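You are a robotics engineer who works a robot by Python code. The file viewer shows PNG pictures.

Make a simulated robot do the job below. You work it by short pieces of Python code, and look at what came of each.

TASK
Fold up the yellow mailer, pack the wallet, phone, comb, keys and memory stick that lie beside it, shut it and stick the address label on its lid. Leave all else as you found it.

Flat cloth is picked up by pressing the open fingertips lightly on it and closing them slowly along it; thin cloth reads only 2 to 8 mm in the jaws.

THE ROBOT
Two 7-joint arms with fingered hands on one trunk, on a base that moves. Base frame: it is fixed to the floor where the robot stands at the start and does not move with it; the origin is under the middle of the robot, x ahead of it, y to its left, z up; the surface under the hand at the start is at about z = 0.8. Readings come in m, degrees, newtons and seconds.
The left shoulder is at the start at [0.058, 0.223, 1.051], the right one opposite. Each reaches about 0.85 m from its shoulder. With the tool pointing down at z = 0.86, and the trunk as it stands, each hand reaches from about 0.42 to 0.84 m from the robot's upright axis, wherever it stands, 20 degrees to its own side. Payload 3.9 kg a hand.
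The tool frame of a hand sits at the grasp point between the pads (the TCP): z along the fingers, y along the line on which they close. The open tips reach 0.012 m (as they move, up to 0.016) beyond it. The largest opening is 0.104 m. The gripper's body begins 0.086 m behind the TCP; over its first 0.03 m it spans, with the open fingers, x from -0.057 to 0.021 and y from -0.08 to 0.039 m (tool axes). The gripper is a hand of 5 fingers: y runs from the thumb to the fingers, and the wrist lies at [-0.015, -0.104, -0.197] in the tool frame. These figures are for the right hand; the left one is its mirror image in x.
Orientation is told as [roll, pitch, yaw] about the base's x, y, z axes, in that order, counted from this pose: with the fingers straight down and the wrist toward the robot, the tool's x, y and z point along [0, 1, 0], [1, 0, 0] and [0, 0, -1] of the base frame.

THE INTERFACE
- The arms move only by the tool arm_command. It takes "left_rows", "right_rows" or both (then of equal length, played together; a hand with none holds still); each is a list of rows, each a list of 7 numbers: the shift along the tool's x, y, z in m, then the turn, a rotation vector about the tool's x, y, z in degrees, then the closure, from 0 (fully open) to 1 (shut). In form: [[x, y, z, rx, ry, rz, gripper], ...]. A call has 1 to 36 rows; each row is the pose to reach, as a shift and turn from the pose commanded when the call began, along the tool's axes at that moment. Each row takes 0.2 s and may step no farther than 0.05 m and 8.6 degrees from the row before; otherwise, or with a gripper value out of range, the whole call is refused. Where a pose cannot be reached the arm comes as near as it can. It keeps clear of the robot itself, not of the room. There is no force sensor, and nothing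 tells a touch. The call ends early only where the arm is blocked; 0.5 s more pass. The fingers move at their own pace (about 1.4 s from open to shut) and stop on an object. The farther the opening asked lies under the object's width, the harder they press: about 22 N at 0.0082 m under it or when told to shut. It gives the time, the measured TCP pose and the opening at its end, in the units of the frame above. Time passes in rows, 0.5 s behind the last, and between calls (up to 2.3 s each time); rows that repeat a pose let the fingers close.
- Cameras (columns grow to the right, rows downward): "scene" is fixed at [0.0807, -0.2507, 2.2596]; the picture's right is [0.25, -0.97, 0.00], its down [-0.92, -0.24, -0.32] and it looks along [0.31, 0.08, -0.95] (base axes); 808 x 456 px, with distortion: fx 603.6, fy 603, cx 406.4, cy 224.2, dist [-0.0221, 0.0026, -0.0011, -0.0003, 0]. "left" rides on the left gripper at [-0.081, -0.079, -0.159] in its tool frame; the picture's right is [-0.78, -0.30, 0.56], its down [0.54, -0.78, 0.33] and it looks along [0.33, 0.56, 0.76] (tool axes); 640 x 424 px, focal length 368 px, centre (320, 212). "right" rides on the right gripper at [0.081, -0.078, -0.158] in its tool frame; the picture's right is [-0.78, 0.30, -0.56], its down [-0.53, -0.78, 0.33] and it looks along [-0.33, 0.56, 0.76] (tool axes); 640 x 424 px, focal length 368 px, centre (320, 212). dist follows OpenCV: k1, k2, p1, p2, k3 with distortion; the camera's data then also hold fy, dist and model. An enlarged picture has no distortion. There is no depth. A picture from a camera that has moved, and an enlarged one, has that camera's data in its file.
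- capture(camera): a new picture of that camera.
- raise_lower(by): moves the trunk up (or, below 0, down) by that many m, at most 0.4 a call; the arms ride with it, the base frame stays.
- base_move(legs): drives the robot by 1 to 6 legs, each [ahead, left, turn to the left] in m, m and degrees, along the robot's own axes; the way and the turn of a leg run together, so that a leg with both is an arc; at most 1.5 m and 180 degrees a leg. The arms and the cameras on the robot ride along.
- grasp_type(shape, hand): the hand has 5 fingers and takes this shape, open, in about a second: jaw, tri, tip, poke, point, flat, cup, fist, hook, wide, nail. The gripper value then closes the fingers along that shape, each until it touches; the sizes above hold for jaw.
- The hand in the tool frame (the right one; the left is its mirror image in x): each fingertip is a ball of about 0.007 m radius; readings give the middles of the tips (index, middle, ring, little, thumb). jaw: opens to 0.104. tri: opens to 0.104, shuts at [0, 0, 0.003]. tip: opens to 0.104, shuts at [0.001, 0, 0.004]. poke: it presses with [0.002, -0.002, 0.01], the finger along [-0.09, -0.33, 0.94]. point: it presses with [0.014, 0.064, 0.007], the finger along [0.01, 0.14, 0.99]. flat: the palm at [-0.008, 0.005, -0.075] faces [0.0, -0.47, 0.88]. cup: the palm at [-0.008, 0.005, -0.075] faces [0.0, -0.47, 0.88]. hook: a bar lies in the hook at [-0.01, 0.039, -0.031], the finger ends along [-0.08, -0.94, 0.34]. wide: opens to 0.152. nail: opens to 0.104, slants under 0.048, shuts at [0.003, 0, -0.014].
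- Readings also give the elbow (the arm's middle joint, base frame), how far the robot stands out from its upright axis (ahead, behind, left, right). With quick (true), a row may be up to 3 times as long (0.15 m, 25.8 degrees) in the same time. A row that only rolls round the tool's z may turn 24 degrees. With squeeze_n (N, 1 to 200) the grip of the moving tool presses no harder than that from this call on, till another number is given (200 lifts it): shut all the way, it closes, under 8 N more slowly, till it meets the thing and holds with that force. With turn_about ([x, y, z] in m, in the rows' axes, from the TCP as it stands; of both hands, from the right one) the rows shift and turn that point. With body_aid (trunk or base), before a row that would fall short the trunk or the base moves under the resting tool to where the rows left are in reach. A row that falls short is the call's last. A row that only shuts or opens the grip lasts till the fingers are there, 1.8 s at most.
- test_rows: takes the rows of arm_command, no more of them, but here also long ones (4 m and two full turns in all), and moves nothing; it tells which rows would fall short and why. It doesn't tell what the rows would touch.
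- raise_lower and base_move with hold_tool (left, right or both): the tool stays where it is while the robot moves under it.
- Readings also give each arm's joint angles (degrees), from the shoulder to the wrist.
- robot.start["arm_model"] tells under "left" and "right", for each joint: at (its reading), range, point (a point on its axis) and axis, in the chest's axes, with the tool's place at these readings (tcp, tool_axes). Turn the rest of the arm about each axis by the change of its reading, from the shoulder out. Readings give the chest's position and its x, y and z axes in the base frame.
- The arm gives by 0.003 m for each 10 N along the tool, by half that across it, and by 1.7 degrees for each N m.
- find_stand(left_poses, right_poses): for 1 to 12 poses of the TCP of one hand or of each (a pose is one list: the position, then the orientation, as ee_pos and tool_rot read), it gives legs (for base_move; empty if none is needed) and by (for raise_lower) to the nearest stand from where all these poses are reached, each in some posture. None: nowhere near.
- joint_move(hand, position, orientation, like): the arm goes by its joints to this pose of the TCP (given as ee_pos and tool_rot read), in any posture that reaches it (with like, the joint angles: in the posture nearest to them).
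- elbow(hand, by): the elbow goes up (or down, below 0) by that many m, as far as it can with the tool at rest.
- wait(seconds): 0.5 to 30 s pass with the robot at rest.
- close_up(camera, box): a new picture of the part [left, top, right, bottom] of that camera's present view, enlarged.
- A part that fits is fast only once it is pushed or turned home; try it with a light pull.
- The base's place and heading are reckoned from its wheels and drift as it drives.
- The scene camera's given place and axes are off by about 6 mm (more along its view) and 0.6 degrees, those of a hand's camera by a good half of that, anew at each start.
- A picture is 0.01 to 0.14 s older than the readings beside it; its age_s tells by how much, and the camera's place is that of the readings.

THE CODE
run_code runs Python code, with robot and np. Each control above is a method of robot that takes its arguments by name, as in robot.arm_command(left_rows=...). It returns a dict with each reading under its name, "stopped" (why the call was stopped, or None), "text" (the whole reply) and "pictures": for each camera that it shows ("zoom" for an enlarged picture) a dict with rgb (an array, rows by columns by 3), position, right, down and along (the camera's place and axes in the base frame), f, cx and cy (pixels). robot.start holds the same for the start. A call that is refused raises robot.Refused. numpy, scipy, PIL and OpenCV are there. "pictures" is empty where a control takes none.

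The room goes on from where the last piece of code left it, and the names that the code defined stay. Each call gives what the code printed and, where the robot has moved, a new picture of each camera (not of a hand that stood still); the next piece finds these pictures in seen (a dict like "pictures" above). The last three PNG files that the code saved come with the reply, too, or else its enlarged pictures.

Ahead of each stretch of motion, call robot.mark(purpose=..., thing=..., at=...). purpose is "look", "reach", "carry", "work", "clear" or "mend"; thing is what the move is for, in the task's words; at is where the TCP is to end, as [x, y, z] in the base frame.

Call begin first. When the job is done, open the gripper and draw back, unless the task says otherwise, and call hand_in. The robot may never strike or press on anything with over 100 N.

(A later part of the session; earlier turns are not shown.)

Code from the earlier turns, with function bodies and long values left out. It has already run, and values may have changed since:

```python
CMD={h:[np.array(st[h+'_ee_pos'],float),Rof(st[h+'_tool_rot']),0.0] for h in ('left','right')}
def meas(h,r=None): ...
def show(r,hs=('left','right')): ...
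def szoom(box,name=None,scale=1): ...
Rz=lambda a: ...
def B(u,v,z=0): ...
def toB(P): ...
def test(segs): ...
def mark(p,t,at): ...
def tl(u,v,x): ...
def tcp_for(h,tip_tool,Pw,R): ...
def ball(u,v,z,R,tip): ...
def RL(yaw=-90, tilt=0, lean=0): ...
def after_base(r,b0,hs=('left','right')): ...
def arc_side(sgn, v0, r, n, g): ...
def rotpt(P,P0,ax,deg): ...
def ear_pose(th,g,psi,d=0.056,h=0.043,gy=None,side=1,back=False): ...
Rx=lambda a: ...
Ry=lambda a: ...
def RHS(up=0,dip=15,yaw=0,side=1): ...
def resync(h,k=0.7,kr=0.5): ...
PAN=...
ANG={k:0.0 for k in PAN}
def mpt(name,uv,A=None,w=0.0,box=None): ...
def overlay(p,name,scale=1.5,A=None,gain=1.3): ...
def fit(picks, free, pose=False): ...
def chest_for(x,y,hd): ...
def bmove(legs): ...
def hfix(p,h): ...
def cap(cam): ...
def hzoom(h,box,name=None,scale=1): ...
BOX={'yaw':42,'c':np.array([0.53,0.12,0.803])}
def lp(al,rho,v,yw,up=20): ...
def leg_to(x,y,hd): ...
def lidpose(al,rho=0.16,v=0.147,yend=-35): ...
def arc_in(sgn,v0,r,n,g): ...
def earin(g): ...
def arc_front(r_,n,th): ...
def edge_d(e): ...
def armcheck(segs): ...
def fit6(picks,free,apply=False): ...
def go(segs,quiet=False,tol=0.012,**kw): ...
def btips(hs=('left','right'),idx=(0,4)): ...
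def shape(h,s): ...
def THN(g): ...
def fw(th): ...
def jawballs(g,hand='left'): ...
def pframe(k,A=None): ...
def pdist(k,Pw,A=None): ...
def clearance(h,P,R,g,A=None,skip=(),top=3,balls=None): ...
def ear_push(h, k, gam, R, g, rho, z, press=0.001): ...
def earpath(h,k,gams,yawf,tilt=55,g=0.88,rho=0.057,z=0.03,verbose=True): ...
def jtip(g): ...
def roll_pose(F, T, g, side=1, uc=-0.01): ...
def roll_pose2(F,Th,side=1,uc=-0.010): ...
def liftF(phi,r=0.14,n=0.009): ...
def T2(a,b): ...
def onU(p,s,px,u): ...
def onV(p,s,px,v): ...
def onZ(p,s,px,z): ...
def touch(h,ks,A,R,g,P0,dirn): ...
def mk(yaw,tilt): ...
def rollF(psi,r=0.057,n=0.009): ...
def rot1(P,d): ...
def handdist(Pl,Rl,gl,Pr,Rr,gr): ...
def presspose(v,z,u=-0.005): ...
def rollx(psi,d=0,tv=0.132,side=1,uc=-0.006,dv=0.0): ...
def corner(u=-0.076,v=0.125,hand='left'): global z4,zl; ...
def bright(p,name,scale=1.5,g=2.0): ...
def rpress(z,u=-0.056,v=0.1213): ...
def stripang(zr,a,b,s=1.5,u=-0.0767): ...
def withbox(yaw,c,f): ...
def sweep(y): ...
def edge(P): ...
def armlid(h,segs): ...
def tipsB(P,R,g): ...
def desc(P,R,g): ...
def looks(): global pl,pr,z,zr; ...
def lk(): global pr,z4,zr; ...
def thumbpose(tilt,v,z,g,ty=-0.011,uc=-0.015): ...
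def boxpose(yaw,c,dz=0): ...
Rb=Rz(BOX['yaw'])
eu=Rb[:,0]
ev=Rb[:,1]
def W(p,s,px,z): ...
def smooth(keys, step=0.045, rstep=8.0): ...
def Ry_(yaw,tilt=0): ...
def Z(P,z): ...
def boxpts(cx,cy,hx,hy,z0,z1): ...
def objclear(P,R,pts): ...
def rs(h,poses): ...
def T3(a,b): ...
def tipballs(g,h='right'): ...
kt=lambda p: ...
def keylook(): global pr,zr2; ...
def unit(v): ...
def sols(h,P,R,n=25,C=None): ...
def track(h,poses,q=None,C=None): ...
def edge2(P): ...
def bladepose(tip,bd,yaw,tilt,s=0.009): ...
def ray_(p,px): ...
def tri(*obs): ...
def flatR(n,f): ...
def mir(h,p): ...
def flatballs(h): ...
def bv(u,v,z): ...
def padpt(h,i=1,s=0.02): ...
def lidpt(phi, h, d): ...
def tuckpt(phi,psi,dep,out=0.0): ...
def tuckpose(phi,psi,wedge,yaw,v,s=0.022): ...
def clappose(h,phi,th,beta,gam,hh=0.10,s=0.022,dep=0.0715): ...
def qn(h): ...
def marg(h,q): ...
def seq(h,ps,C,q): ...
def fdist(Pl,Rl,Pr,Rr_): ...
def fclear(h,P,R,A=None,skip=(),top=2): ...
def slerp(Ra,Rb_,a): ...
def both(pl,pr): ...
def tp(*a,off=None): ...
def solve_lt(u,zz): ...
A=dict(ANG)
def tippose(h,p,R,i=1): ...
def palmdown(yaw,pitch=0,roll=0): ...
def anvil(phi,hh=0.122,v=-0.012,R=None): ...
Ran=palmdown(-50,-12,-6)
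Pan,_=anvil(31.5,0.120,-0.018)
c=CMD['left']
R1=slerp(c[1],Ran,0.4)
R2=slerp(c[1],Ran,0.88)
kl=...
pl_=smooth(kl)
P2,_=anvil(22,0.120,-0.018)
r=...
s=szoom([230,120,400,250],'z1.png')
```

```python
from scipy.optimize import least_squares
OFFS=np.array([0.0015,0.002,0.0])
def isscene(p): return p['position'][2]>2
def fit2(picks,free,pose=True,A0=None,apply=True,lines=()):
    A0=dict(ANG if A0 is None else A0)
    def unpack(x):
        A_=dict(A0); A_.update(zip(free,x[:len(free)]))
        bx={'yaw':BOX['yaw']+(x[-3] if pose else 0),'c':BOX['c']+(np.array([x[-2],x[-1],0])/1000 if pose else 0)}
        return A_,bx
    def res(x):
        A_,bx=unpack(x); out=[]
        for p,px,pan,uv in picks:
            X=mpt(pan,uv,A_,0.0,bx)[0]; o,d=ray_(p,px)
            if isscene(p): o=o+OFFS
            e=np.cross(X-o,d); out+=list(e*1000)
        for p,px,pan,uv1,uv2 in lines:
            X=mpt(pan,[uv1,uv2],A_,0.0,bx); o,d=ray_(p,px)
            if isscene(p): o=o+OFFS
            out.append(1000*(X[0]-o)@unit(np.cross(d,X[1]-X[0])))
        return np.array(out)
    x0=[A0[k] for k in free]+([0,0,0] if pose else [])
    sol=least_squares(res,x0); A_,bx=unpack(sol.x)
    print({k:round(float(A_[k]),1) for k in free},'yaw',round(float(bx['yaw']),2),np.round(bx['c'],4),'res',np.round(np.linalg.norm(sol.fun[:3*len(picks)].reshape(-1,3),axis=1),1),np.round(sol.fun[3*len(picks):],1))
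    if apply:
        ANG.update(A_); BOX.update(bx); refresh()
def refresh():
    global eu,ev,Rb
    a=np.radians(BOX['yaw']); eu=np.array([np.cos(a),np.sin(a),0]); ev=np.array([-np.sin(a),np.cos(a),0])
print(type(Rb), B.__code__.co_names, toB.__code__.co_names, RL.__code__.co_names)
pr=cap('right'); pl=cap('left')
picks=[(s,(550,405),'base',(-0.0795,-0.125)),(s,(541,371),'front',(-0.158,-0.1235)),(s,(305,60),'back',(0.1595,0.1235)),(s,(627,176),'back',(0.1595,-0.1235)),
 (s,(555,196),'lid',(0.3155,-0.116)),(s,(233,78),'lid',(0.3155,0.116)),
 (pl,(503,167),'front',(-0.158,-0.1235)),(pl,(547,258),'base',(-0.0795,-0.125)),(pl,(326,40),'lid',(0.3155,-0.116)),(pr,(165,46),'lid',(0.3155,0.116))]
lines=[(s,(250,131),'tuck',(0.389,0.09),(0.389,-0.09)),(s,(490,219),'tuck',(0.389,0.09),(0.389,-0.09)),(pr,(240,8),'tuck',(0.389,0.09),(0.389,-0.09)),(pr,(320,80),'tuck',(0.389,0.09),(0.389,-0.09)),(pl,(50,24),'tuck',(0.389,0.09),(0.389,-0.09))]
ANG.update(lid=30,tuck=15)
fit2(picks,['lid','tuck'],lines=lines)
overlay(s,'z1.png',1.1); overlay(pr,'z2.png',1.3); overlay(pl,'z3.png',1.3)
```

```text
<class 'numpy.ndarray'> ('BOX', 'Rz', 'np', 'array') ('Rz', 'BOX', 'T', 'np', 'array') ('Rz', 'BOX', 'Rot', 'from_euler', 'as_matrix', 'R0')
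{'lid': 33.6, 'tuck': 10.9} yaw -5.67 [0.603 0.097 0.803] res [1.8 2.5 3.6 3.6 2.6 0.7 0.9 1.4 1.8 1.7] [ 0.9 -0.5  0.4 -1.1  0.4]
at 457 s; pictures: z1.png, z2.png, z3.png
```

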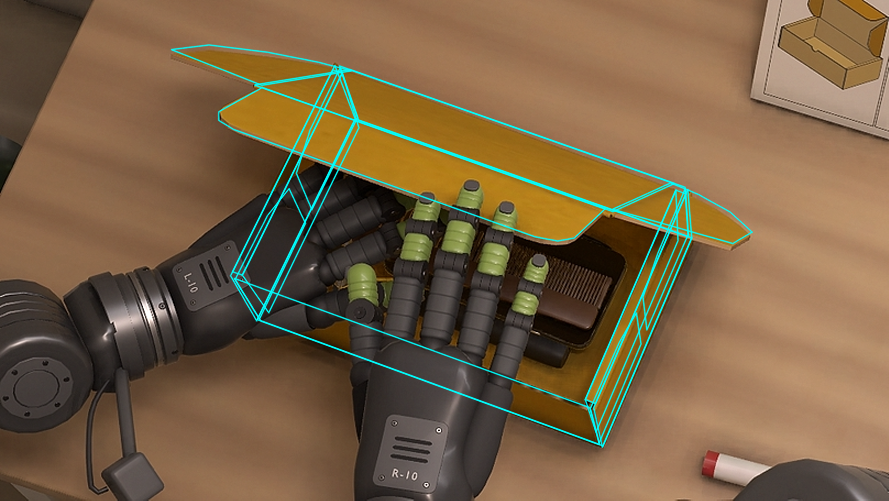

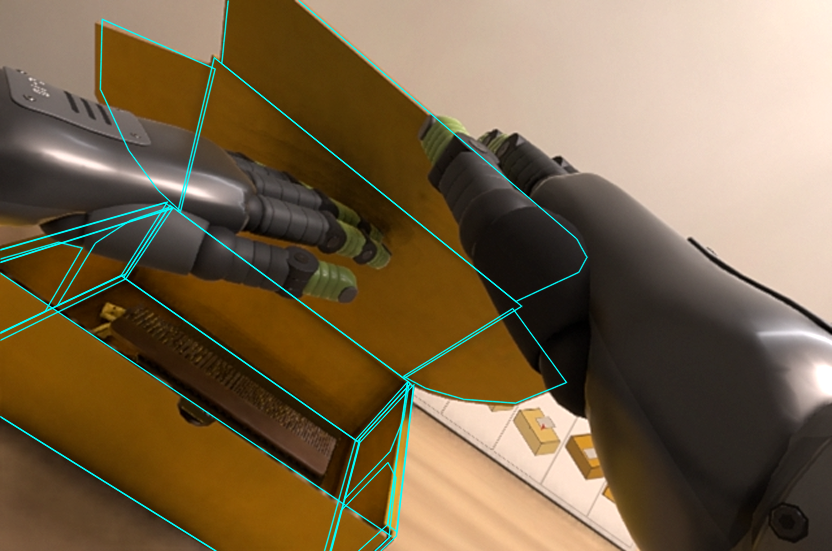

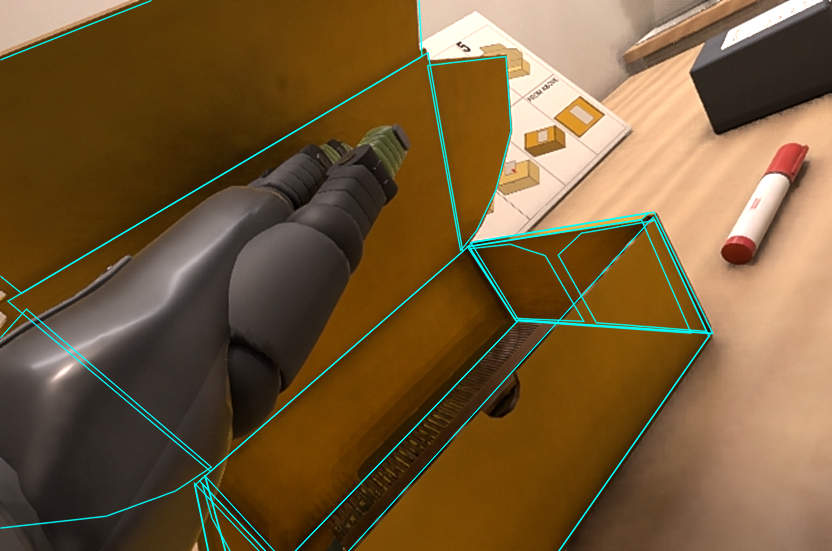

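```python
Rb=Rz(BOX['yaw']) if np.allclose(Rz(90)@[1,0,0],[0,1,0]) else None
print(Rb)
btips(idx=(0,1,2,3,4))
print('edge',np.round(tuckpt(32.6,11,0.0735,0.0015),4),'crease',np.round(lidpt(32.6,0.156,0),4))
print('R',fclear('right',*meas('right'),top=2),'L',fclear('left',*meas('left'),top=2))
Pb,Rr,N=flatballs('right'); Pm,Rm=meas('right'); d=pdist('tuck',Pm+Pb@Rm.T)[0]-Rr-0.0015
print([(N[i],round(d[i]*1000,1)) for i in range(32) if d[i]<0.004])
```

```text
[[ 0.995  0.099  0.   ]
 [-0.099  0.995 -0.   ]
 [-0.     0.     1.   ]]
left [array([-0.027, -0.023,  0.182]), array([-0.003, -0.015,  0.181]), array([0.005, 0.007, 0.175]), array([0.002, 0.041, 0.17 ]), array([-0.079, -0.015,  0.178])]
right [array([-0.057, -0.03 ,  0.263]), array([-0.043, -0.049,  0.266]), array([-0.048, -0.073,  0.266]), array([-0.068, -0.099,  0.26 ]), array([-0.108, -0.011,  0.256])]
edge [-0.052  0.264] crease [-0.002  0.21 ]
R [(-7.3, 'tuck', 'f1_1'), (57.3, 'lid', 'f1_0')] L [(0.3, 'lid', 'f2_0'), (17.7, 'tuck', 'f1_0')]
[('f0_0', np.float64(-4.2)), ('f1_0', np.float64(-2.7)), ('f1_1', np.float64(-7.3)), ('f2_0', np.float64(-6.7)), ('f2_1', np.float64(-2.9))]
at 457 s; pictures: none, as the robot has not moved
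```

```python
YT,VT=3,-0.04
def tp(phi,psi,w,s_=0.025,dz=-0.005,du=0.0):
    P,R,g=tuckpose(phi,psi,w,YT,VT,s_); return P+bv(du,0,dz),R,g
c=CMD['right']
kr=[(c[0],c[1],0.0),tp(25,5,-2,0.010,-0.003),tp(17,3,4,0.016,0.0),tp(10,2,9,0.028,0.008)]
pr_=smooth(kr,0.03,6)
Ran=palmdown(-45,-12,-6)
def anvil(phi,hh=0.122,v=-0.012,R=None):
    R=Ran if R is None else R
    u,zz=lidpt(phi,hh,0.0088); P=tippose('left',B(u,v,zz),R)
    A_=dict(ANG);A_.update(lid=phi+1,tuck=0)
    Pb,Rr,N=flatballs('left'); d=pdist('lid',P+Pb@R.T,A_); dd=d[2]-Rr-0.0015; i=int(np.argmin(dd))
    a=np.radians(phi); return P+bv(np.cos(a),0,np.sin(a))*dd[i],N[i]
Pa1,nm=anvil(31,0.138,-0.052); print(nm,toB(Pa1))
cl=CMD['left']
pl_=[(cl[0]+bv(-0.002,0,0),cl[1],0.0)]+smooth([(cl[0]+bv(-0.002,0,0),cl[1],0.0),(Pa1,Ran,0.0)],0.014,3)
for a in both(pl_,pr_): print(np.round(toB(a['r'][0]),3),np.round(toB(a['l'][0]),3),fdist(a['l'][0],a['l'][1],a['r'][0],a['r'][1]))
for phi,psi,w in [(11,15,8),(11,45,0),(11,60,-4)]:
    P,_=anvil(phi,0.138,-0.052); A_=dict(ANG);A_.update(lid=phi+1,tuck=psi)
    print(psi,fdist(P,Ran,*tp(phi,psi,w,dz=-0.012)[:2]),fclear('left',P,Ran,A_,skip=('lid',)))
test(both(pl_,pr_))
```

```text
f2_0 [-0.064 -0.016  0.108]
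[-0.108 -0.038  0.201] [-0.067  0.019  0.101] (72, 'b', 'f4_0')
[-0.093 -0.033  0.218] [-0.066  0.007  0.104] (81, 'b', 'f4_1')
[-0.072 -0.032  0.234] [-0.065 -0.004  0.106] (94, 'b', 'f4_3')
[-0.049 -0.032  0.248] [-0.064 -0.016  0.108] (107, 'f1_0', 'f3_0')
[-0.025 -0.032  0.26 ] [-0.064 -0.016  0.108] (120, 'f1_0', 'f3_0')
15 (64, 'f1_0', 'f1_0') [(14.3, 'tuck', 'f2_0'), (54.0, 'flR', 'f1_0')]
45 (30, 'b', 'f4_0') [(14.3, 'tuck', 'f2_0'), (54.0, 'flR', 'f1_0')]
60 (11, 'b', 'f4_0') [(13.8, 'tuck', 'f1_0'), (54.0, 'flR', 'f1_0')]
5 rows: every row is in reach
left fingertips at the last pose, as now bent (base frame): [[0.569, 0.042, 0.993], [0.593, 0.046, 0.993], [0.604, 0.067, 0.986], [0.606, 0.101, 0.981], [0.518, 0.058, 0.988]]
right fingertips at the last pose, as now bent (base frame): [[0.66, 0.073, 1.121], [0.67, 0.05, 1.119], [0.659, 0.028, 1.122], [0.633, 0.007, 1.123], [0.616, 0.103, 1.129]]
at 457 s; pictures: scene
```

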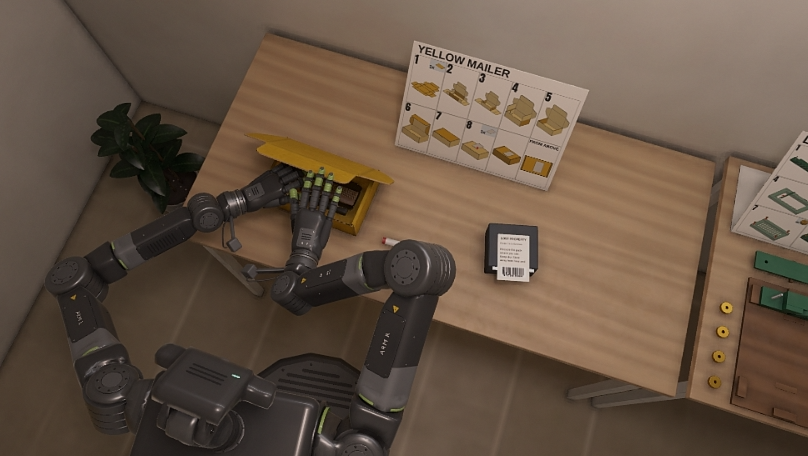

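```python
mark('mend','mailer lid tuck flap',pr_[-1][0])
r=go(both(pl_,pr_))
s=szoom([230,110,400,240],'z1.png')
```

```text
left [0.535 0.088 0.911] [-7.7, -39.8, -46.8] gap 0.0 err mm [-2.6  0.3 -0.3] deg [0.1 0.1 0.2] q [60.9, 41.7, -70.9, 97.9, 91.6, -13.7, -20.6]
right [0.578 0.067 1.063] [0.8, -19.0, -3.0] gap 0.0959 err mm [ 3.4 -1.6  0.2] deg [ 0.3  0.1 -0. ] q [119.2, 15.1, -107.5, 96.1, 56.3, -76.8, 96.6]
at 459 s; pictures: scene, right, left, z1.png
```

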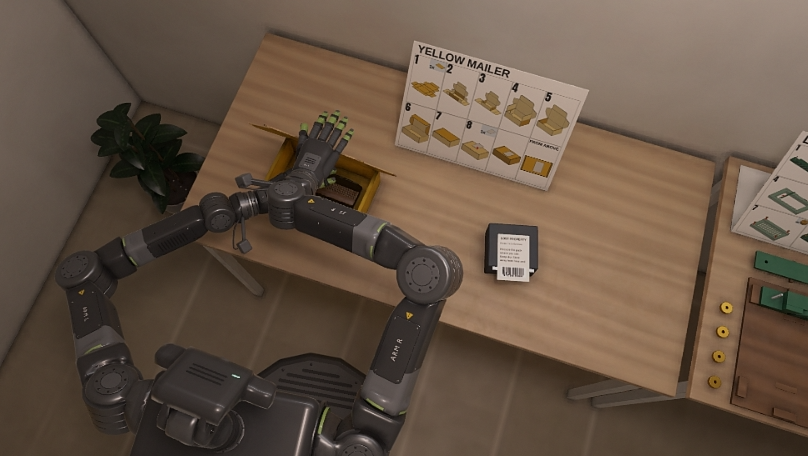

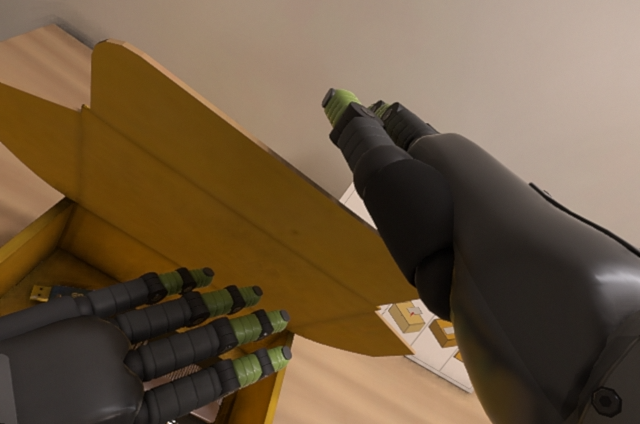

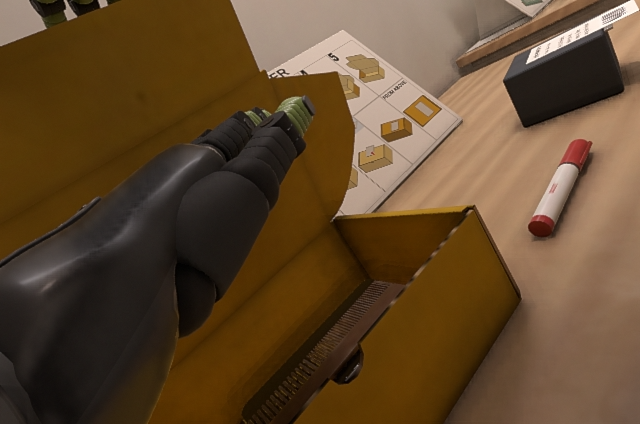

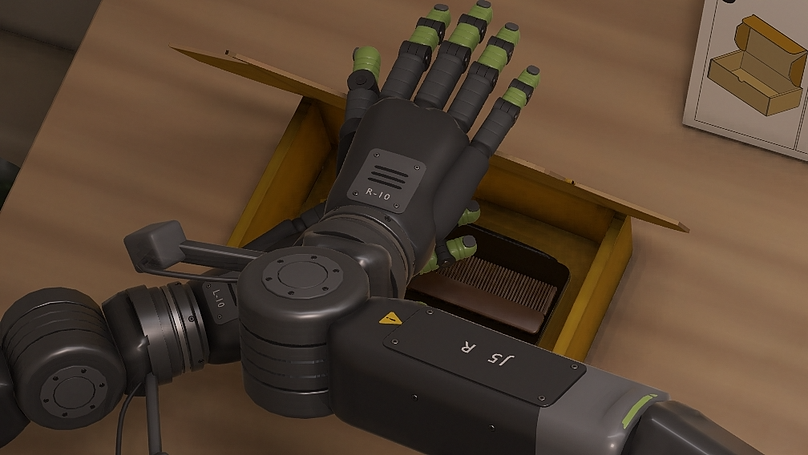

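```python
pr=cap('right'); pl=cap('left')
picks=[(s,(631,215),'back',(0.1595,-0.1235)),(s,(572,181),'lid',(0.3155,-0.116)),
 (pl,(474,206),'front',(-0.158,-0.1235)),(pl,(521,299),'base',(-0.0795,-0.125)),(pl,(264,71),'lid',(0.3155,-0.116)),(pr,(84,106),'lid',(0.3155,0.116)),(pr,(379,307),'lid',(0.3155,-0.116)),(pr,(67,198),'back',(0.1595,0.1235)),(s,(172,46),'flL',(0.2855,0.185)),(s,(688,229),'flR',(0.2855,-0.185)),(pl,(340,72),'flR',(0.2855,-0.185))]
lines=[(s,(270,66),'tuck',(0.389,0.09),(0.389,-0.09)),(s,(520,164),'tuck',(0.389,0.09),(0.389,-0.09)),(pr,(140,53),'tuck',(0.389,0.09),(0.389,-0.09)),(pr,(330,195),'tuck',(0.389,0.09),(0.389,-0.09)),(pl,(20,40),'tuck',(0.389,0.09),(0.389,-0.09))]
ANG.update(lid=20,tuck=3)
fit2(picks,['lid','tuck','flL','flR'],lines=lines)
overlay(s,'z1.png',1.1); overlay(pr,'z2.png',1.3); overlay(pl,'z3.png',1.3)
btips(idx=(0,1,2,3))
```

```text
{'lid': 21.1, 'tuck': 2.6, 'flL': 5.2, 'flR': 1.3} yaw -6.5 [0.603 0.097 0.803] res [5.5 2.4 1.9 2.8 4.9 1.8 1.9 3.7 1.4 5.7 2. ] [ 2.7 -1.1 -1.3 -0.7 -0. ]
left [array([-0.029, -0.059,  0.189]), array([-0.004, -0.052,  0.188]), array([ 0.005, -0.029,  0.186]), array([0.003, 0.004, 0.177])]
right [array([ 0.061, -0.016,  0.315]), array([ 0.073, -0.038,  0.312]), array([ 0.064, -0.06 ,  0.314]), array([ 0.042, -0.084,  0.319])]
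at 459 s; pictures: z1.png, z2.png, z3.png
```

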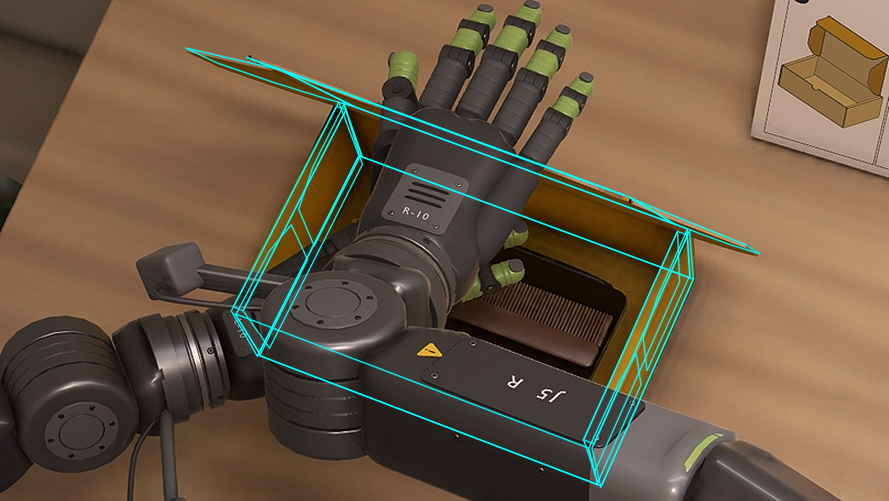

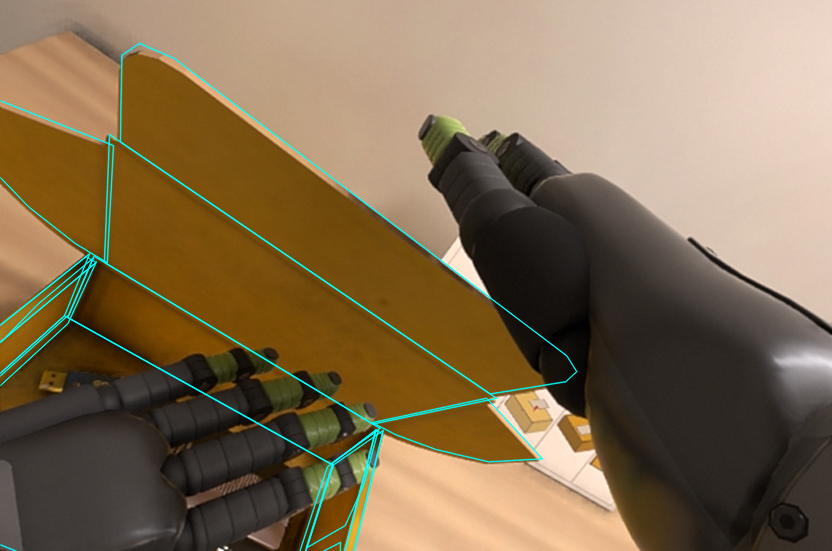

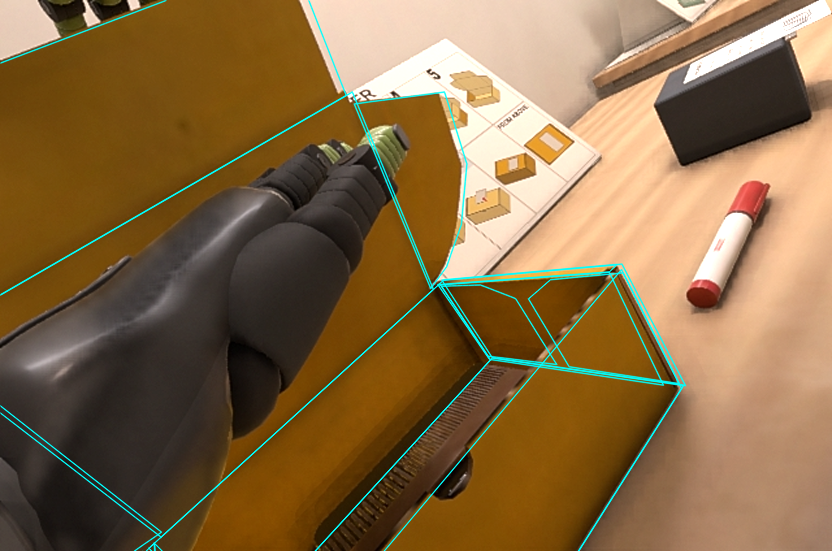

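```python
VT=-0.036
Ran=palmdown(-45,-12,-6)
def an(phi): return (anvil(phi,0.138,-0.056)[0],Ran,0.0)
sg=[{'r':tp(18,3,6,dz=0.010),'l':an(25),'n':2},{'r':tp(20,3,4,dz=-0.006),'l':an(20.5),'n':2}]
mark('work','mailer lid tuck flap',tp(8,45,0)[0])
sg+=[{'r':tp(17,4,4,dz=-0.012),'l':an(16.5),'n':1},{'r':tp(13,8,4,dz=-0.015),'l':an(12),'n':2},{'r':tp(9,16,4,dz=-0.016),'l':an(8),'n':2}]
r=go(sg)
s=szoom([230,110,400,240],'z1.png')
```

```text
left [0.581 0.079 0.934] [-7.7, -39.8, -47.8] gap 0.0 err mm [-3.8  0.1 -0.5] deg [ 0.1  0.1 -0. ] q [63.8, 34.7, -66.3, 87.1, 102.4, -20.9, -32.1]
right [0.564 0.071 1.034] [0.5, -24.7, -3.7] gap 0.0 err mm [ 0.7 -2.6  4.8] deg [ 0.2 -0.6  0. ] q [117.4, 13.3, -110.9, 101.9, 47.2, -80.7, 106.7]
at 461 s; pictures: scene, right, left, z1.png
```

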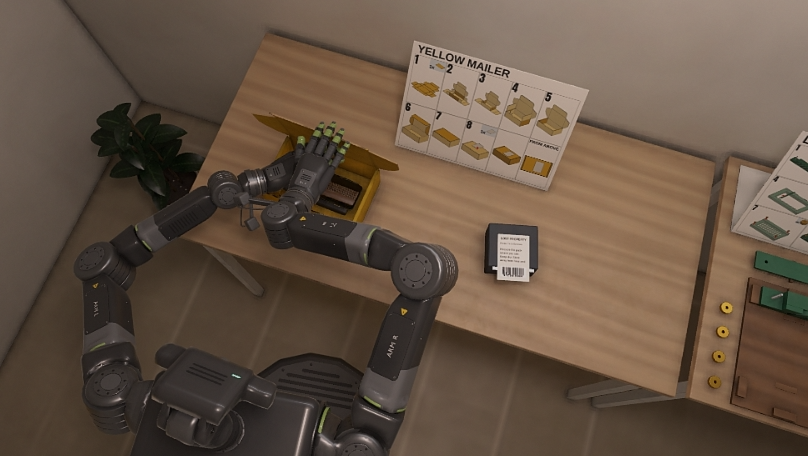

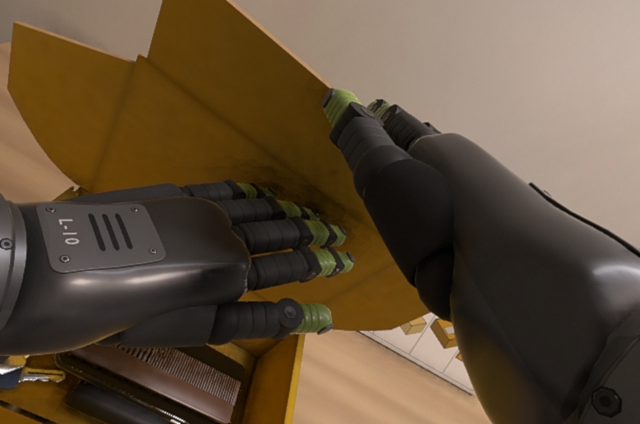

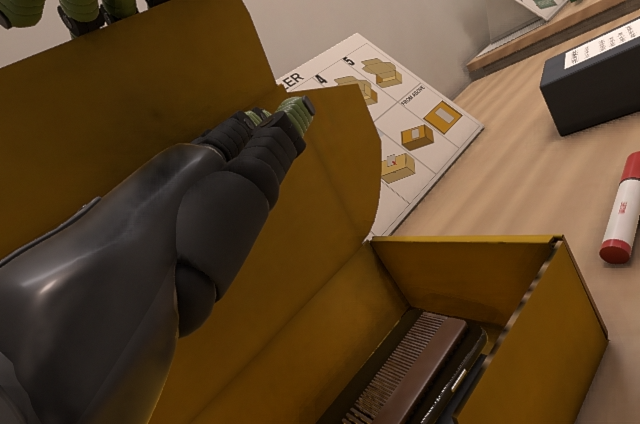

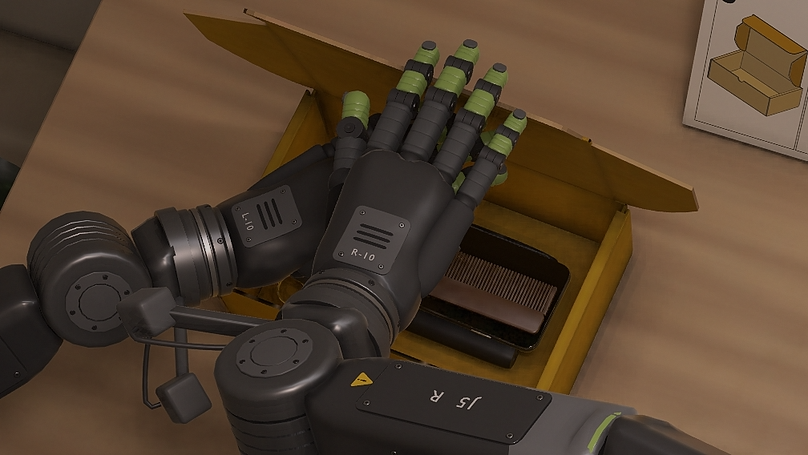

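```python
pr=cap('right'); pl=cap('left')
TL=('tuck',(0.389,0.09),(0.389,-0.09))
picks=[(s,(628,208),'back',(0.1595,-0.1235)),(s,(590,141),'lid',(0.3155,-0.116)),(s,(312,91),'back',(0.1595,0.1235)),
 (pl,(562,237),'front',(-0.158,-0.1235)),(pl,(608,340),'base',(-0.0795,-0.125)),(pl,(281,86),'lid',(0.3155,-0.116)),(pr,(139,56),'lid',(0.3155,0.116)),(pr,(304,334),'back',(0.1595,-0.1235)),(s,(184,13),'flL',(0.2855,0.185)),(s,(693,189),'flR',(0.2855,-0.185)),(pl,(357,84),'flR',(0.2855,-0.185)),(pr,(15,22),'flL',(0.2855,0.185))]
lines=[(s,(290,26))+TL,(s,(550,122))+TL,(pr,(235,4))+TL,(pr,(320,80))+TL,(pl,(30,55))+TL,(pl,(170,2))+TL]
ANG.update(lid=10,tuck=15)
fit2(picks,['lid','tuck','flL','flR'],lines=lines)
btips(idx=(0,1,2,3))
print(np.round(tuckpt(ANG['lid']-1,ANG['tuck'],0.0735,0.0015),4))
```

```text
{'lid': 10.1, 'tuck': 15.6, 'flL': 8.8, 'flR': -1.2} yaw -7.06 [0.604 0.098 0.803] res [2.3 1.6 1.7 1.3 1.1 4.6 5.3 9.4 1.8 1.5 4.1 3.1] [ 1.7  2.3 -2.5 -3.7 -1.7 -2.7]
left [array([ 0.017, -0.065,  0.212]), array([ 0.041, -0.058,  0.211]), array([ 0.048, -0.035,  0.206]), array([ 0.048, -0.002,  0.2  ])]
right [array([ 0.041, -0.015,  0.296]), array([ 0.052, -0.037,  0.293]), array([ 0.045, -0.06 ,  0.294]), array([ 0.021, -0.084,  0.296])]
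[0.028 0.3  ]
at 461 s; pictures: none, as the robot has not moved
```

```python
sg=[{'r':tp(8,26,4,dz=-0.016),'l':an(7.5),'n':1},{'r':tp(8,37,3,dz=-0.016),'n':1},{'r':tp(8,47,0,dz=-0.015),'n':1}]
print(fdist(*an(7.5)[:2],*sg[-1]['r'][:2]))
r=go(sg); show(r)
s=szoom([230,110,400,240],'z1.png')
```

```text
(27, 'b', 'f4_1')
left [0.583 0.08  0.933] [-7.8, -39.7, -47.7] gap 0.0 err mm [-3.6  0.3 -1.3] deg [0.1 0.2 0. ] q [64.2, 34.6, -66.3, 86.9, 102.3, -21.2, -31.7]
right [0.544 0.075 1.007] [0.4, -28.0, -4.3] gap 0.0961 err mm [ 1.9 -3.   4.7] deg [ 0.4  0.1 -0.1] q [116.3, 10.6, -114.0, 106.9, 42.5, -86.0, 115.1]
left [0.583 0.08  0.933] [-7.8, -39.7, -47.7] gap 0.0 err mm [-3.6  0.3 -1.3] deg [0.1 0.2 0. ] q [64.2, 34.6, -66.3, 86.9, 102.3, -21.2, -31.7]
right [0.544 0.075 1.007] [0.4, -28.0, -4.3] gap 0.0961 err mm [ 1.9 -3.   4.7] deg [ 0.4  0.1 -0.1] q [116.3, 10.6, -114.0, 106.9, 42.5, -86.0, 115.1]
at 462 s; pictures: scene, right, z1.png
```

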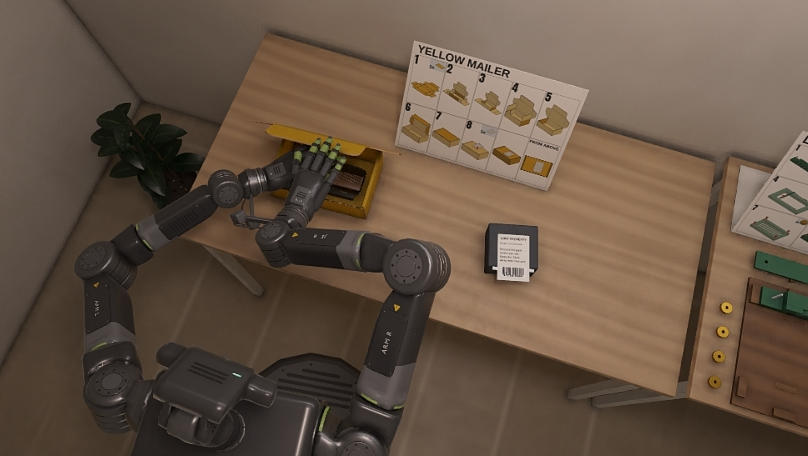

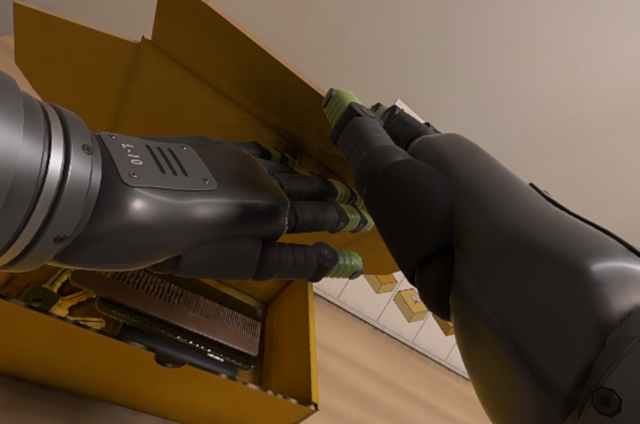

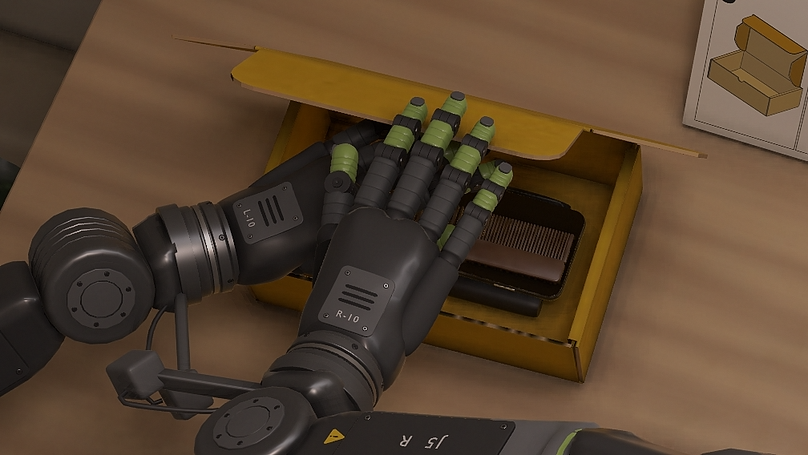

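```python
pr=cap('right'); pl=cap('left')
picks=[(s,(639,145),'back',(0.1595,-0.1235)),(s,(590,129),'lid',(0.3155,-0.116)),(s,(256,47),'lid',(0.3155,0.116)),(s,(583,381),'base',(-0.0795,-0.125)),(s,(575,344),'front',(-0.158,-0.1235)),
 (pr,(144,37),'lid',(0.3155,0.116)),(pr,(318,407),'front',(-0.158,-0.1235)),(s,(174,36),'flL',(0.2855,0.185)),(s,(707,155),'flR',(0.2855,-0.185))]
lines=[(s,(270,92))+TL,(s,(535,157))+TL,(pr,(210,4))+TL,(pr,(320,84))+TL]
ANG.update(lid=18,tuck=30)
fit2(picks,['lid','tuck','flL','flR'],lines=lines)
btips(idx=(0,1,2,3))
print(np.round(tuckpt(ANG['lid']-1,ANG['tuck'],0.0735,0.0015),4))
overlay(s,'z1.png',1.1); overlay(pr,'z2.png',1.3); overlay(pl,'z3.png',1.3)
```

```text
{'lid': 25.9, 'tuck': 20.6, 'flL': 4.6, 'flR': -1.9} yaw 0.05 [0.642 0.094 0.803] res [2.  2.9 0.8 0.7 0.8 2.6 1.4 0.6 3.6] [ 0.7  1.2 -2.6  0.5]
left [array([-0.027, -0.061,  0.211]), array([-0.002, -0.058,  0.211]), array([ 0.01 , -0.037,  0.203]), array([ 0.012, -0.003,  0.2  ])]
right [array([-0.025, -0.013,  0.27 ]), array([-0.015, -0.036,  0.271]), array([-0.026, -0.058,  0.27 ]), array([-0.052, -0.078,  0.272])]
[-0.035  0.273]
at 462 s; pictures: z1.png, z2.png, z3.png
```

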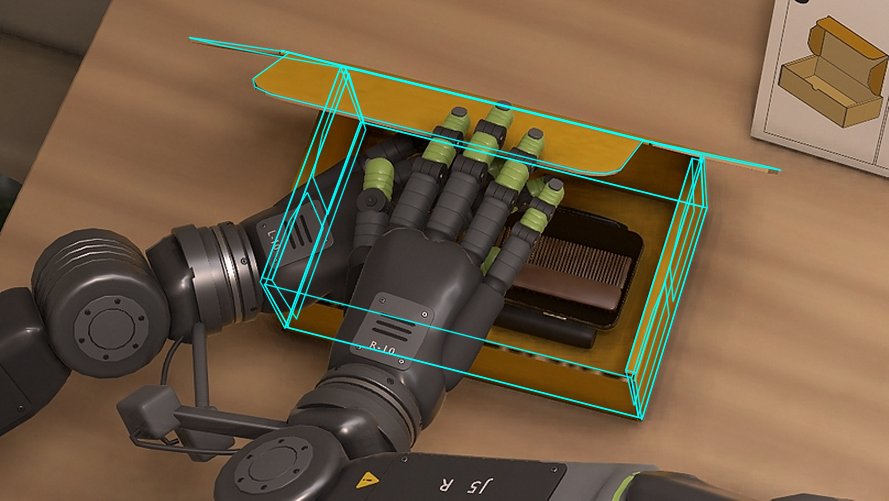

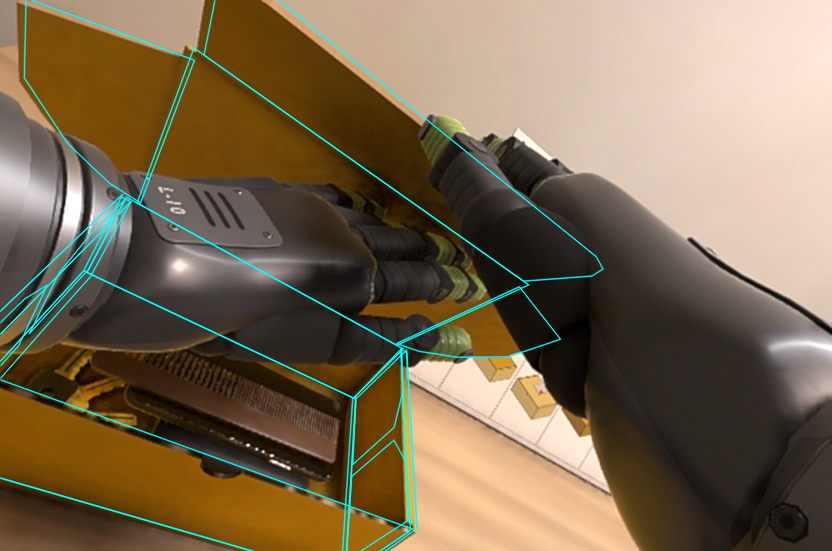

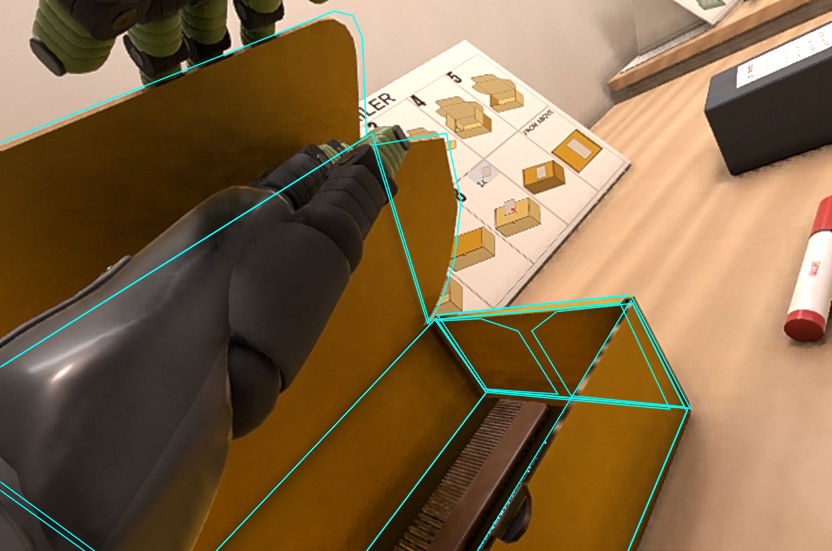

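```python
Rb=Rz(BOX['yaw'])
TD=0.070
PAN['tuck']=PAN['tuck'][:3]+([(0.3155,0.111),(0.3685,0.111),(0.3805,0.105),(0.3855,0.093),(0.3855,-0.093),(0.3805,-0.105),(0.3685,-0.111),(0.3155,-0.111)],)
TL=('tuck',(0.3855,0.09),(0.3855,-0.09))
def tuckpose(phi,psi,wedge,yaw,v,s=0.022):
    w=np.radians(wedge); n=bv(-np.sin(w),0,-np.cos(w)); f0=bv(np.cos(w),0,-np.sin(w))
    f=f0*np.cos(np.radians(yaw))+ev*np.sin(np.radians(yaw))
    R=flatR(n,f); u,z=tuckpt(phi,psi,TD,0.0015)
    return B(u,v,z)-R@padpt('right',1,s),R,0.0
Rh=palmdown(-48,14,0)
Ph=tippose('left',B(-0.0795+0.016,0.018,0.0785+0.0055),Rh)
Pb,Rr,N=flatballs('left'); Wp=Ph+Pb@Rh.T; d=pdist('front',Wp)[0]-Rr
print([(N[i],round(d[i]*1000,1),np.round(toB(Wp[i]),3)) for i in range(len(N)) if d[i]<0.004])
print(fclear('left',Ph,Rh,skip=('front',),top=3))
c=CMD['left']
Rmid=palmdown(-46,0,-3)
kl=[(c[0],c[1],0.0),(tippose('left',B(-0.04,-0.025,0.175),Rmid),Rmid,0.0),(Ph+[0,0,0.03],Rh,0.0),(Ph+[0,0,0.004],Rh,0.0)]
pl_=smooth(kl,0.035,7)
for P,R,g in pl_: print(np.round(toB(P),3),fclear('left',P,R),fdist(P,R,*meas('right')))
for a in [(24,22,-18),(18,45,-18),(10,75,-16),(6,100,-15)]:
    P,R,g=tuckpose(*a,0,-0.036,0.02); print(a,fdist(Ph,Rh,P-[0,0,0.02],R), seq('right',[(P,R,g)],None,qn('right')))
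print(seq('left',pl_,None,qn('left')))
test(rs('l',pl_))
```

```text
[('f0_0', np.float64(1.6), array([-0.088,  0.011,  0.086]))]
[(23.9, 'inL', 'f3_4'), (23.9, 'stL', 'f3_4'), (28.4, 'outL', 'f3_4')]
[-0.081  0.     0.124] [(21.5, 'lid', 'f2_0'), (23.1, 'tuck', 'f2_0')] (39, 'b', 'f4_2')
[-0.102  0.017  0.114] [(43.2, 'lid', 'f2_0'), (45.6, 'tuck', 'f2_0')] (49, 'b', 'f4_4')
[-0.117  0.038  0.103] [(61.6, 'lid', 'f2_0'), (66.5, 'tuck', 'f2_0')] (54, 'cam', 'cam')
[-0.131  0.067  0.089] [(55.5, 'front', 'f0_0'), (72.1, 'inL', 'f3_3')] (64, 'cam', 'cam')
[-0.138  0.083  0.072] [(30.5, 'front', 'f0_0'), (49.5, 'inL', 'f3_2')] (73, 'cam', 'cam')
[-0.138  0.084  0.044] [(3.2, 'front', 'f0_0'), (27.0, 'inL', 'f3_4')] (97, 'cam', 'cam')
(24, 22, -18) (39, 'cam', 'cam') ([(0, 22)], array([ 112.646,    8.571, -125.169,  108.22 ,   18.862,  -90.511,  125.991]), array([ 0.359, -0.195,  1.23 ]))
(18, 45, -18) (34, 'cam', 'cam') ([(0, 21)], array([ 111.345,    8.151, -126.005,  107.17 ,   17.785,  -90.314,  126.696]), array([ 0.361, -0.192,  1.223]))
(10, 75, -16) (35, 'cam', 'cam') ([(0, 21)], array([ 109.27 ,    8.211, -126.373,  104.168,   17.591,  -87.317,  126.273]), array([ 0.364, -0.192,  1.211]))
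(6, 100, -15) (39, 'cam', 'cam') ([(0, 20)], array([ 106.471,    7.683, -127.442,  100.48 ,   16.203,  -84.902,  126.735]), array([ 0.367, -0.189,  1.196]))
([(0, 50), (0, 44), (0, 41), (0, 40), (0, 41), (0, 43)], array([ 72.682,  48.977, -83.647, 101.366,  74.894, -32.148,  -0.821]), array([0.199, 0.506, 1.054]))
6 rows: every row is in reach
left fingertips at the last pose, as now bent (base frame): [[0.552, 0.106, 0.895], [0.576, 0.113, 0.892], [0.585, 0.136, 0.89], [0.586, 0.168, 0.901], [0.501, 0.119, 0.907]]
at 462 s; pictures: scene
```

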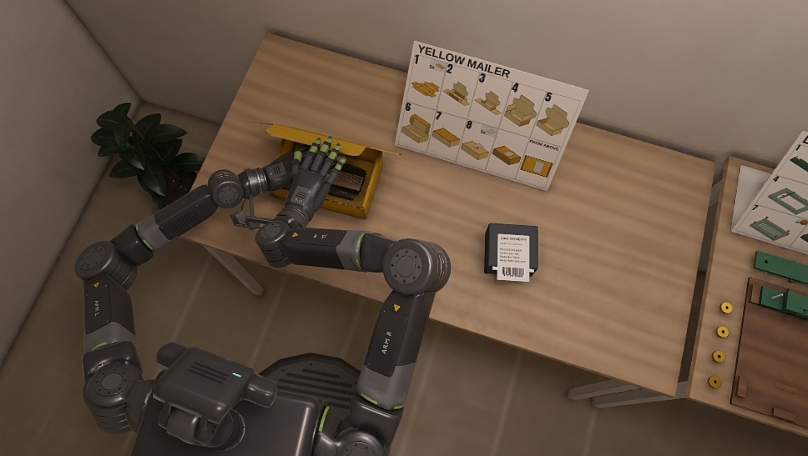

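```python
def holdR(wedge,yaw):
    w=np.radians(wedge); n=bv(-np.sin(w),0,-np.cos(w)); f0=bv(np.cos(w),0,-np.sin(w))
    return flatR(n,f0*np.cos(np.radians(yaw))+ev*np.sin(np.radians(yaw)))
for yaw,vv in [(-42,0.022),(-50,0.022)]:
    Rh=holdR(12,yaw)
    Ph=B(-0.0795,vv,0.0785)-Rh@padpt('left',1,0.05)
    Pb,Rr,N=flatballs('left'); Wp=Ph+Pb@Rh.T; d=pdist('front',Wp)[0]-Rr
    print([(N[i],round(d[i]*1000,1),np.round(toB(Wp[i]),3).tolist()) for i in range(len(N)) if d[i]<0.003])
    print(fclear('left',Ph,Rh,skip=('front',),top=3), np.round([toB(Wp[i]) for i in (0,8,16,24,32)],3).tolist())
    for a in [(24,22,-18),(10,75,-16),(6,100,-15)]:
        P,R,g=tuckpose(*a,0,-0.036,0.02); print(a,fdist(Ph,Rh,P-[0,0,0.02],R))
    print(seq('left',[(Ph,Rh,0)],None,qn('left')))
```

```text
[('f0_1', np.float64(-2.5), [-0.075, -0.012, 0.081]), ('f0_2', np.float64(-3.3), [-0.083, -0.004, 0.085]), ('f1_3', np.float64(1.3), [-0.071, 0.015, 0.084]), ('f1_4', np.float64(-0.8), [-0.081, 0.024, 0.088]), ('f2_4', np.float64(1.5), [-0.072, 0.043, 0.087]), ('f2_5', np.float64(1.0), [-0.082, 0.051, 0.09]), ('f3_4', np.float64(0.1), [-0.072, 0.067, 0.085]), ('f3_5', np.float64(-0.6), [-0.08, 0.072, 0.089])]
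[(26.7, 'inL', 'b'), (26.7, 'stL', 'b'), (30.2, 'outL', 'b')] [[-0.066, -0.021, 0.077], [-0.043, -0.011, 0.073], [-0.035, 0.012, 0.073], [-0.042, 0.045, 0.069], [-0.12, -0.013, 0.09]]
(24, 22, -18) (26, 'cam', 'cam')
(10, 75, -16) (12, 'cam', 'cam')
(6, 100, -15) (9, 'cam', 'cam')
([(0, 46)], array([ 65.508,  42.998, -80.239,  98.196,  62.378, -26.848,  16.308]), array([0.21 , 0.482, 1.017]))
[('f0_0', np.float64(-0.1), [-0.072, -0.022, 0.079]), ('f0_1', np.float64(-5.5), [-0.079, -0.012, 0.082]), ('f0_2', np.float64(-1.0), [-0.086, -0.003, 0.085]), ('f1_3', np.float64(0.6), [-0.072, 0.014, 0.085]), ('f1_4', np.float64(-0.8), [-0.08, 0.024, 0.088]), ('f2_5', np.float64(0.6), [-0.078, 0.051, 0.09]), ('f3_5', np.float64(0.7), [-0.073, 0.072, 0.087]), ('f3_6', np.float64(1.2), [-0.08, 0.079, 0.091])]
[(19.0, 'inL', 'b'), (19.0, 'stL', 'b'), (23.2, 'outL', 'b')] [[-0.072, -0.022, 0.079], [-0.048, -0.016, 0.074], [-0.037, 0.005, 0.073], [-0.039, 0.039, 0.069], [-0.125, -0.007, 0.09]]
(24, 22, -18) (40, 'cam', 'cam')
(10, 75, -16) (25, 'cam', 'cam')
(6, 100, -15) (20, 'cam', 'cam')
([(0, 52)], array([ 66.182,  42.679, -79.937,  92.138,  90.818, -26.106, -14.641]), array([0.212, 0.481, 1.02 ]))
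at 462 s; pictures: none, as the robot has not moved
```

```python
Rh=holdR(12,-48)
Ph=B(-0.0795,0.030,0.0785)-Rh@padpt('left',1,0.05)
c=CMD['left']
kl=[(c[0],c[1],0.0),(tippose('left',B(-0.035,-0.03,0.172),Rmid),Rmid,0.0),(Ph+[0,0,0.03],Rh,0.0),(Ph+[0,0,0.002],Rh,0.0)]
pl_=smooth(kl,0.035,7)+[(Ph-[0,0,0.005],Rh,0.0),(Ph-[0,0,0.009],Rh,0.0)]
print([ (fclear('left',P,R,top=1),fdist(P,R,*meas('right'))) for P,R,g in pl_])
mark('mend','mailer',Ph)
r=go(rs('l',pl_)); show(r)
print(r['left_fingertips'])
s=szoom([230,110,400,240],'z1.png')
```

```text
[([(23.2, 'lid', 'f2_0')], (39, 'b', 'f4_2')), ([(45.9, 'lid', 'f2_0')], (53, 'cam', 'cam')), ([(60.6, 'front', 'f0_0')], (63, 'cam', 'cam')), ([(25.2, 'front', 'f0_0')], (82, 'cam', 'cam')), ([(-4.9, 'front', 'f0_1')], (110, 'cam', 'cam')), ([(-8.0, 'front', 'f0_1')], (117, 'cam', 'cam')), ([(-11.2, 'front', 'f1_4')], (121, 'cam', 'cam'))]
left [0.516 0.142 0.816] [-9.3, -19.8, -43.8] gap 0.0961 err mm [-1.9  0.1  0.1] deg [ 0.1 -0.1  0.3] q [66.4, 44.3, -82.8, 93.6, 86.8, -22.9, -9.7]
left [0.516 0.142 0.816] [-9.3, -19.8, -43.8] gap 0.0961 err mm [-1.9  0.1  0.1] deg [ 0.1 -0.1  0.3] q [66.4, 44.3, -82.8, 93.6, 86.8, -22.9, -9.7]
right [0.542 0.075 1.006] [0.1, -28.4, -4.1] gap 0.0961 err mm [ 0.3 -2.5  3.2] deg [ 0.1 -0.3  0. ] q [115.7, 10.3, -114.6, 107.1, 41.5, -86.2, 115.7]
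[[-0.0099, 0.0949, -0.0243], [0.0103, 0.1057, -0.0182], [0.0333, 0.0976, -0.0246], [0.0556, 0.0746, -0.0356], [-0.0408, 0.0575, -0.0468]]
at 465 s; pictures: scene, left, z1.png
```

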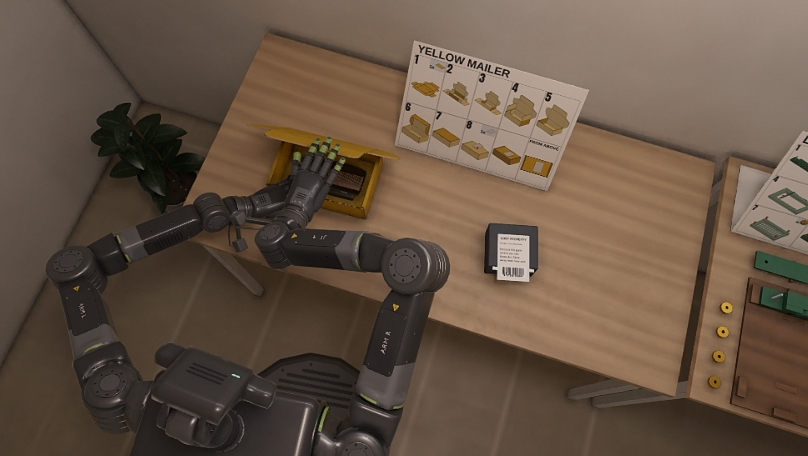

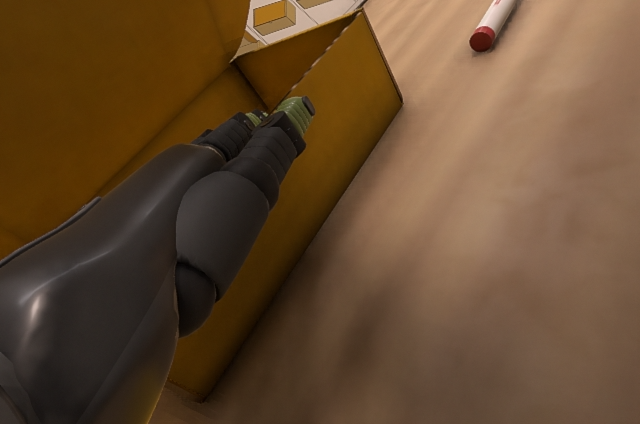

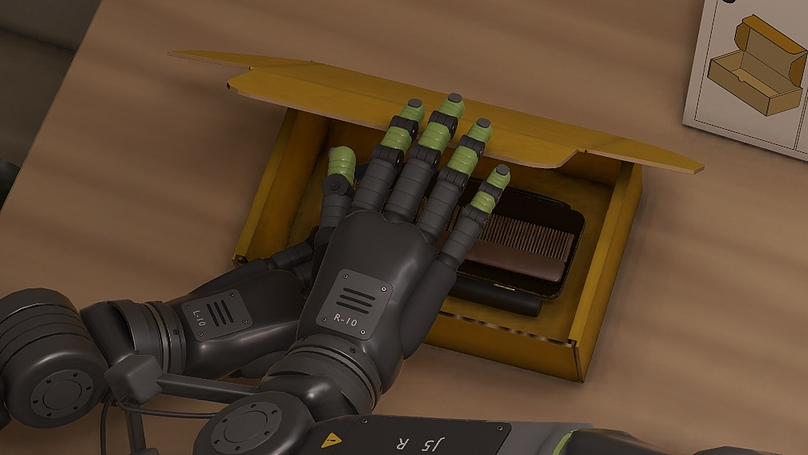

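```python
r=go([{'l':(Ph-[0,0,0.018],Rh,0.0),'n':2}]); print(r['left_fingertips'])
btips(hs=('right',),idx=(0,1,2,3))
Pc_,Rc_=CMD['right'][:2]
cp=toB(Pc_+Rc_@padpt('right',1,0.018)); print('cmd contact',cp)
def tq(phi,psi,w,ex=0.0,s_=0.018,v=-0.036):
    P,R,g=tuckpose(phi,psi,w,0,v,s_); u,z=tuckpt(phi,psi,TD); d=unit(bv(0.082-u,0,0.0785-z))
    return P+[0,0,-0.004]+d*ex,R,g
for a in [(27,20,-6,0.010),(24,33,-11,0.012),(20,46,-15,0.012)]: print(toB(tq(*a)[0]+tq(*a)[1]@padpt('right',1,0.018)))
```

```text
left [0.517 0.143 0.813] [-9.1, -20.6, -44.0] gap 0.0 err mm [-1.1  1.1  5.8] deg [-0.4 -0.8  0.2] q [65.4, 43.9, -82.4, 92.6, 87.7, -21.9, -11.9]
[[-0.0121, 0.0976, -0.0259], [0.0104, 0.1062, -0.0203], [0.0333, 0.0976, -0.0246], [0.0548, 0.0763, -0.0369], [-0.0408, 0.0575, -0.0468]]
right [array([-0.027, -0.014,  0.271]), array([-0.018, -0.035,  0.27 ]), array([-0.028, -0.056,  0.272]), array([-0.055, -0.078,  0.271])]
cmd contact [-0.034 -0.032  0.261]
[-0.034 -0.036  0.254]
[-0.033 -0.036  0.246]
[-0.028 -0.036  0.241]
at 466 s; pictures: scene, right, left
```

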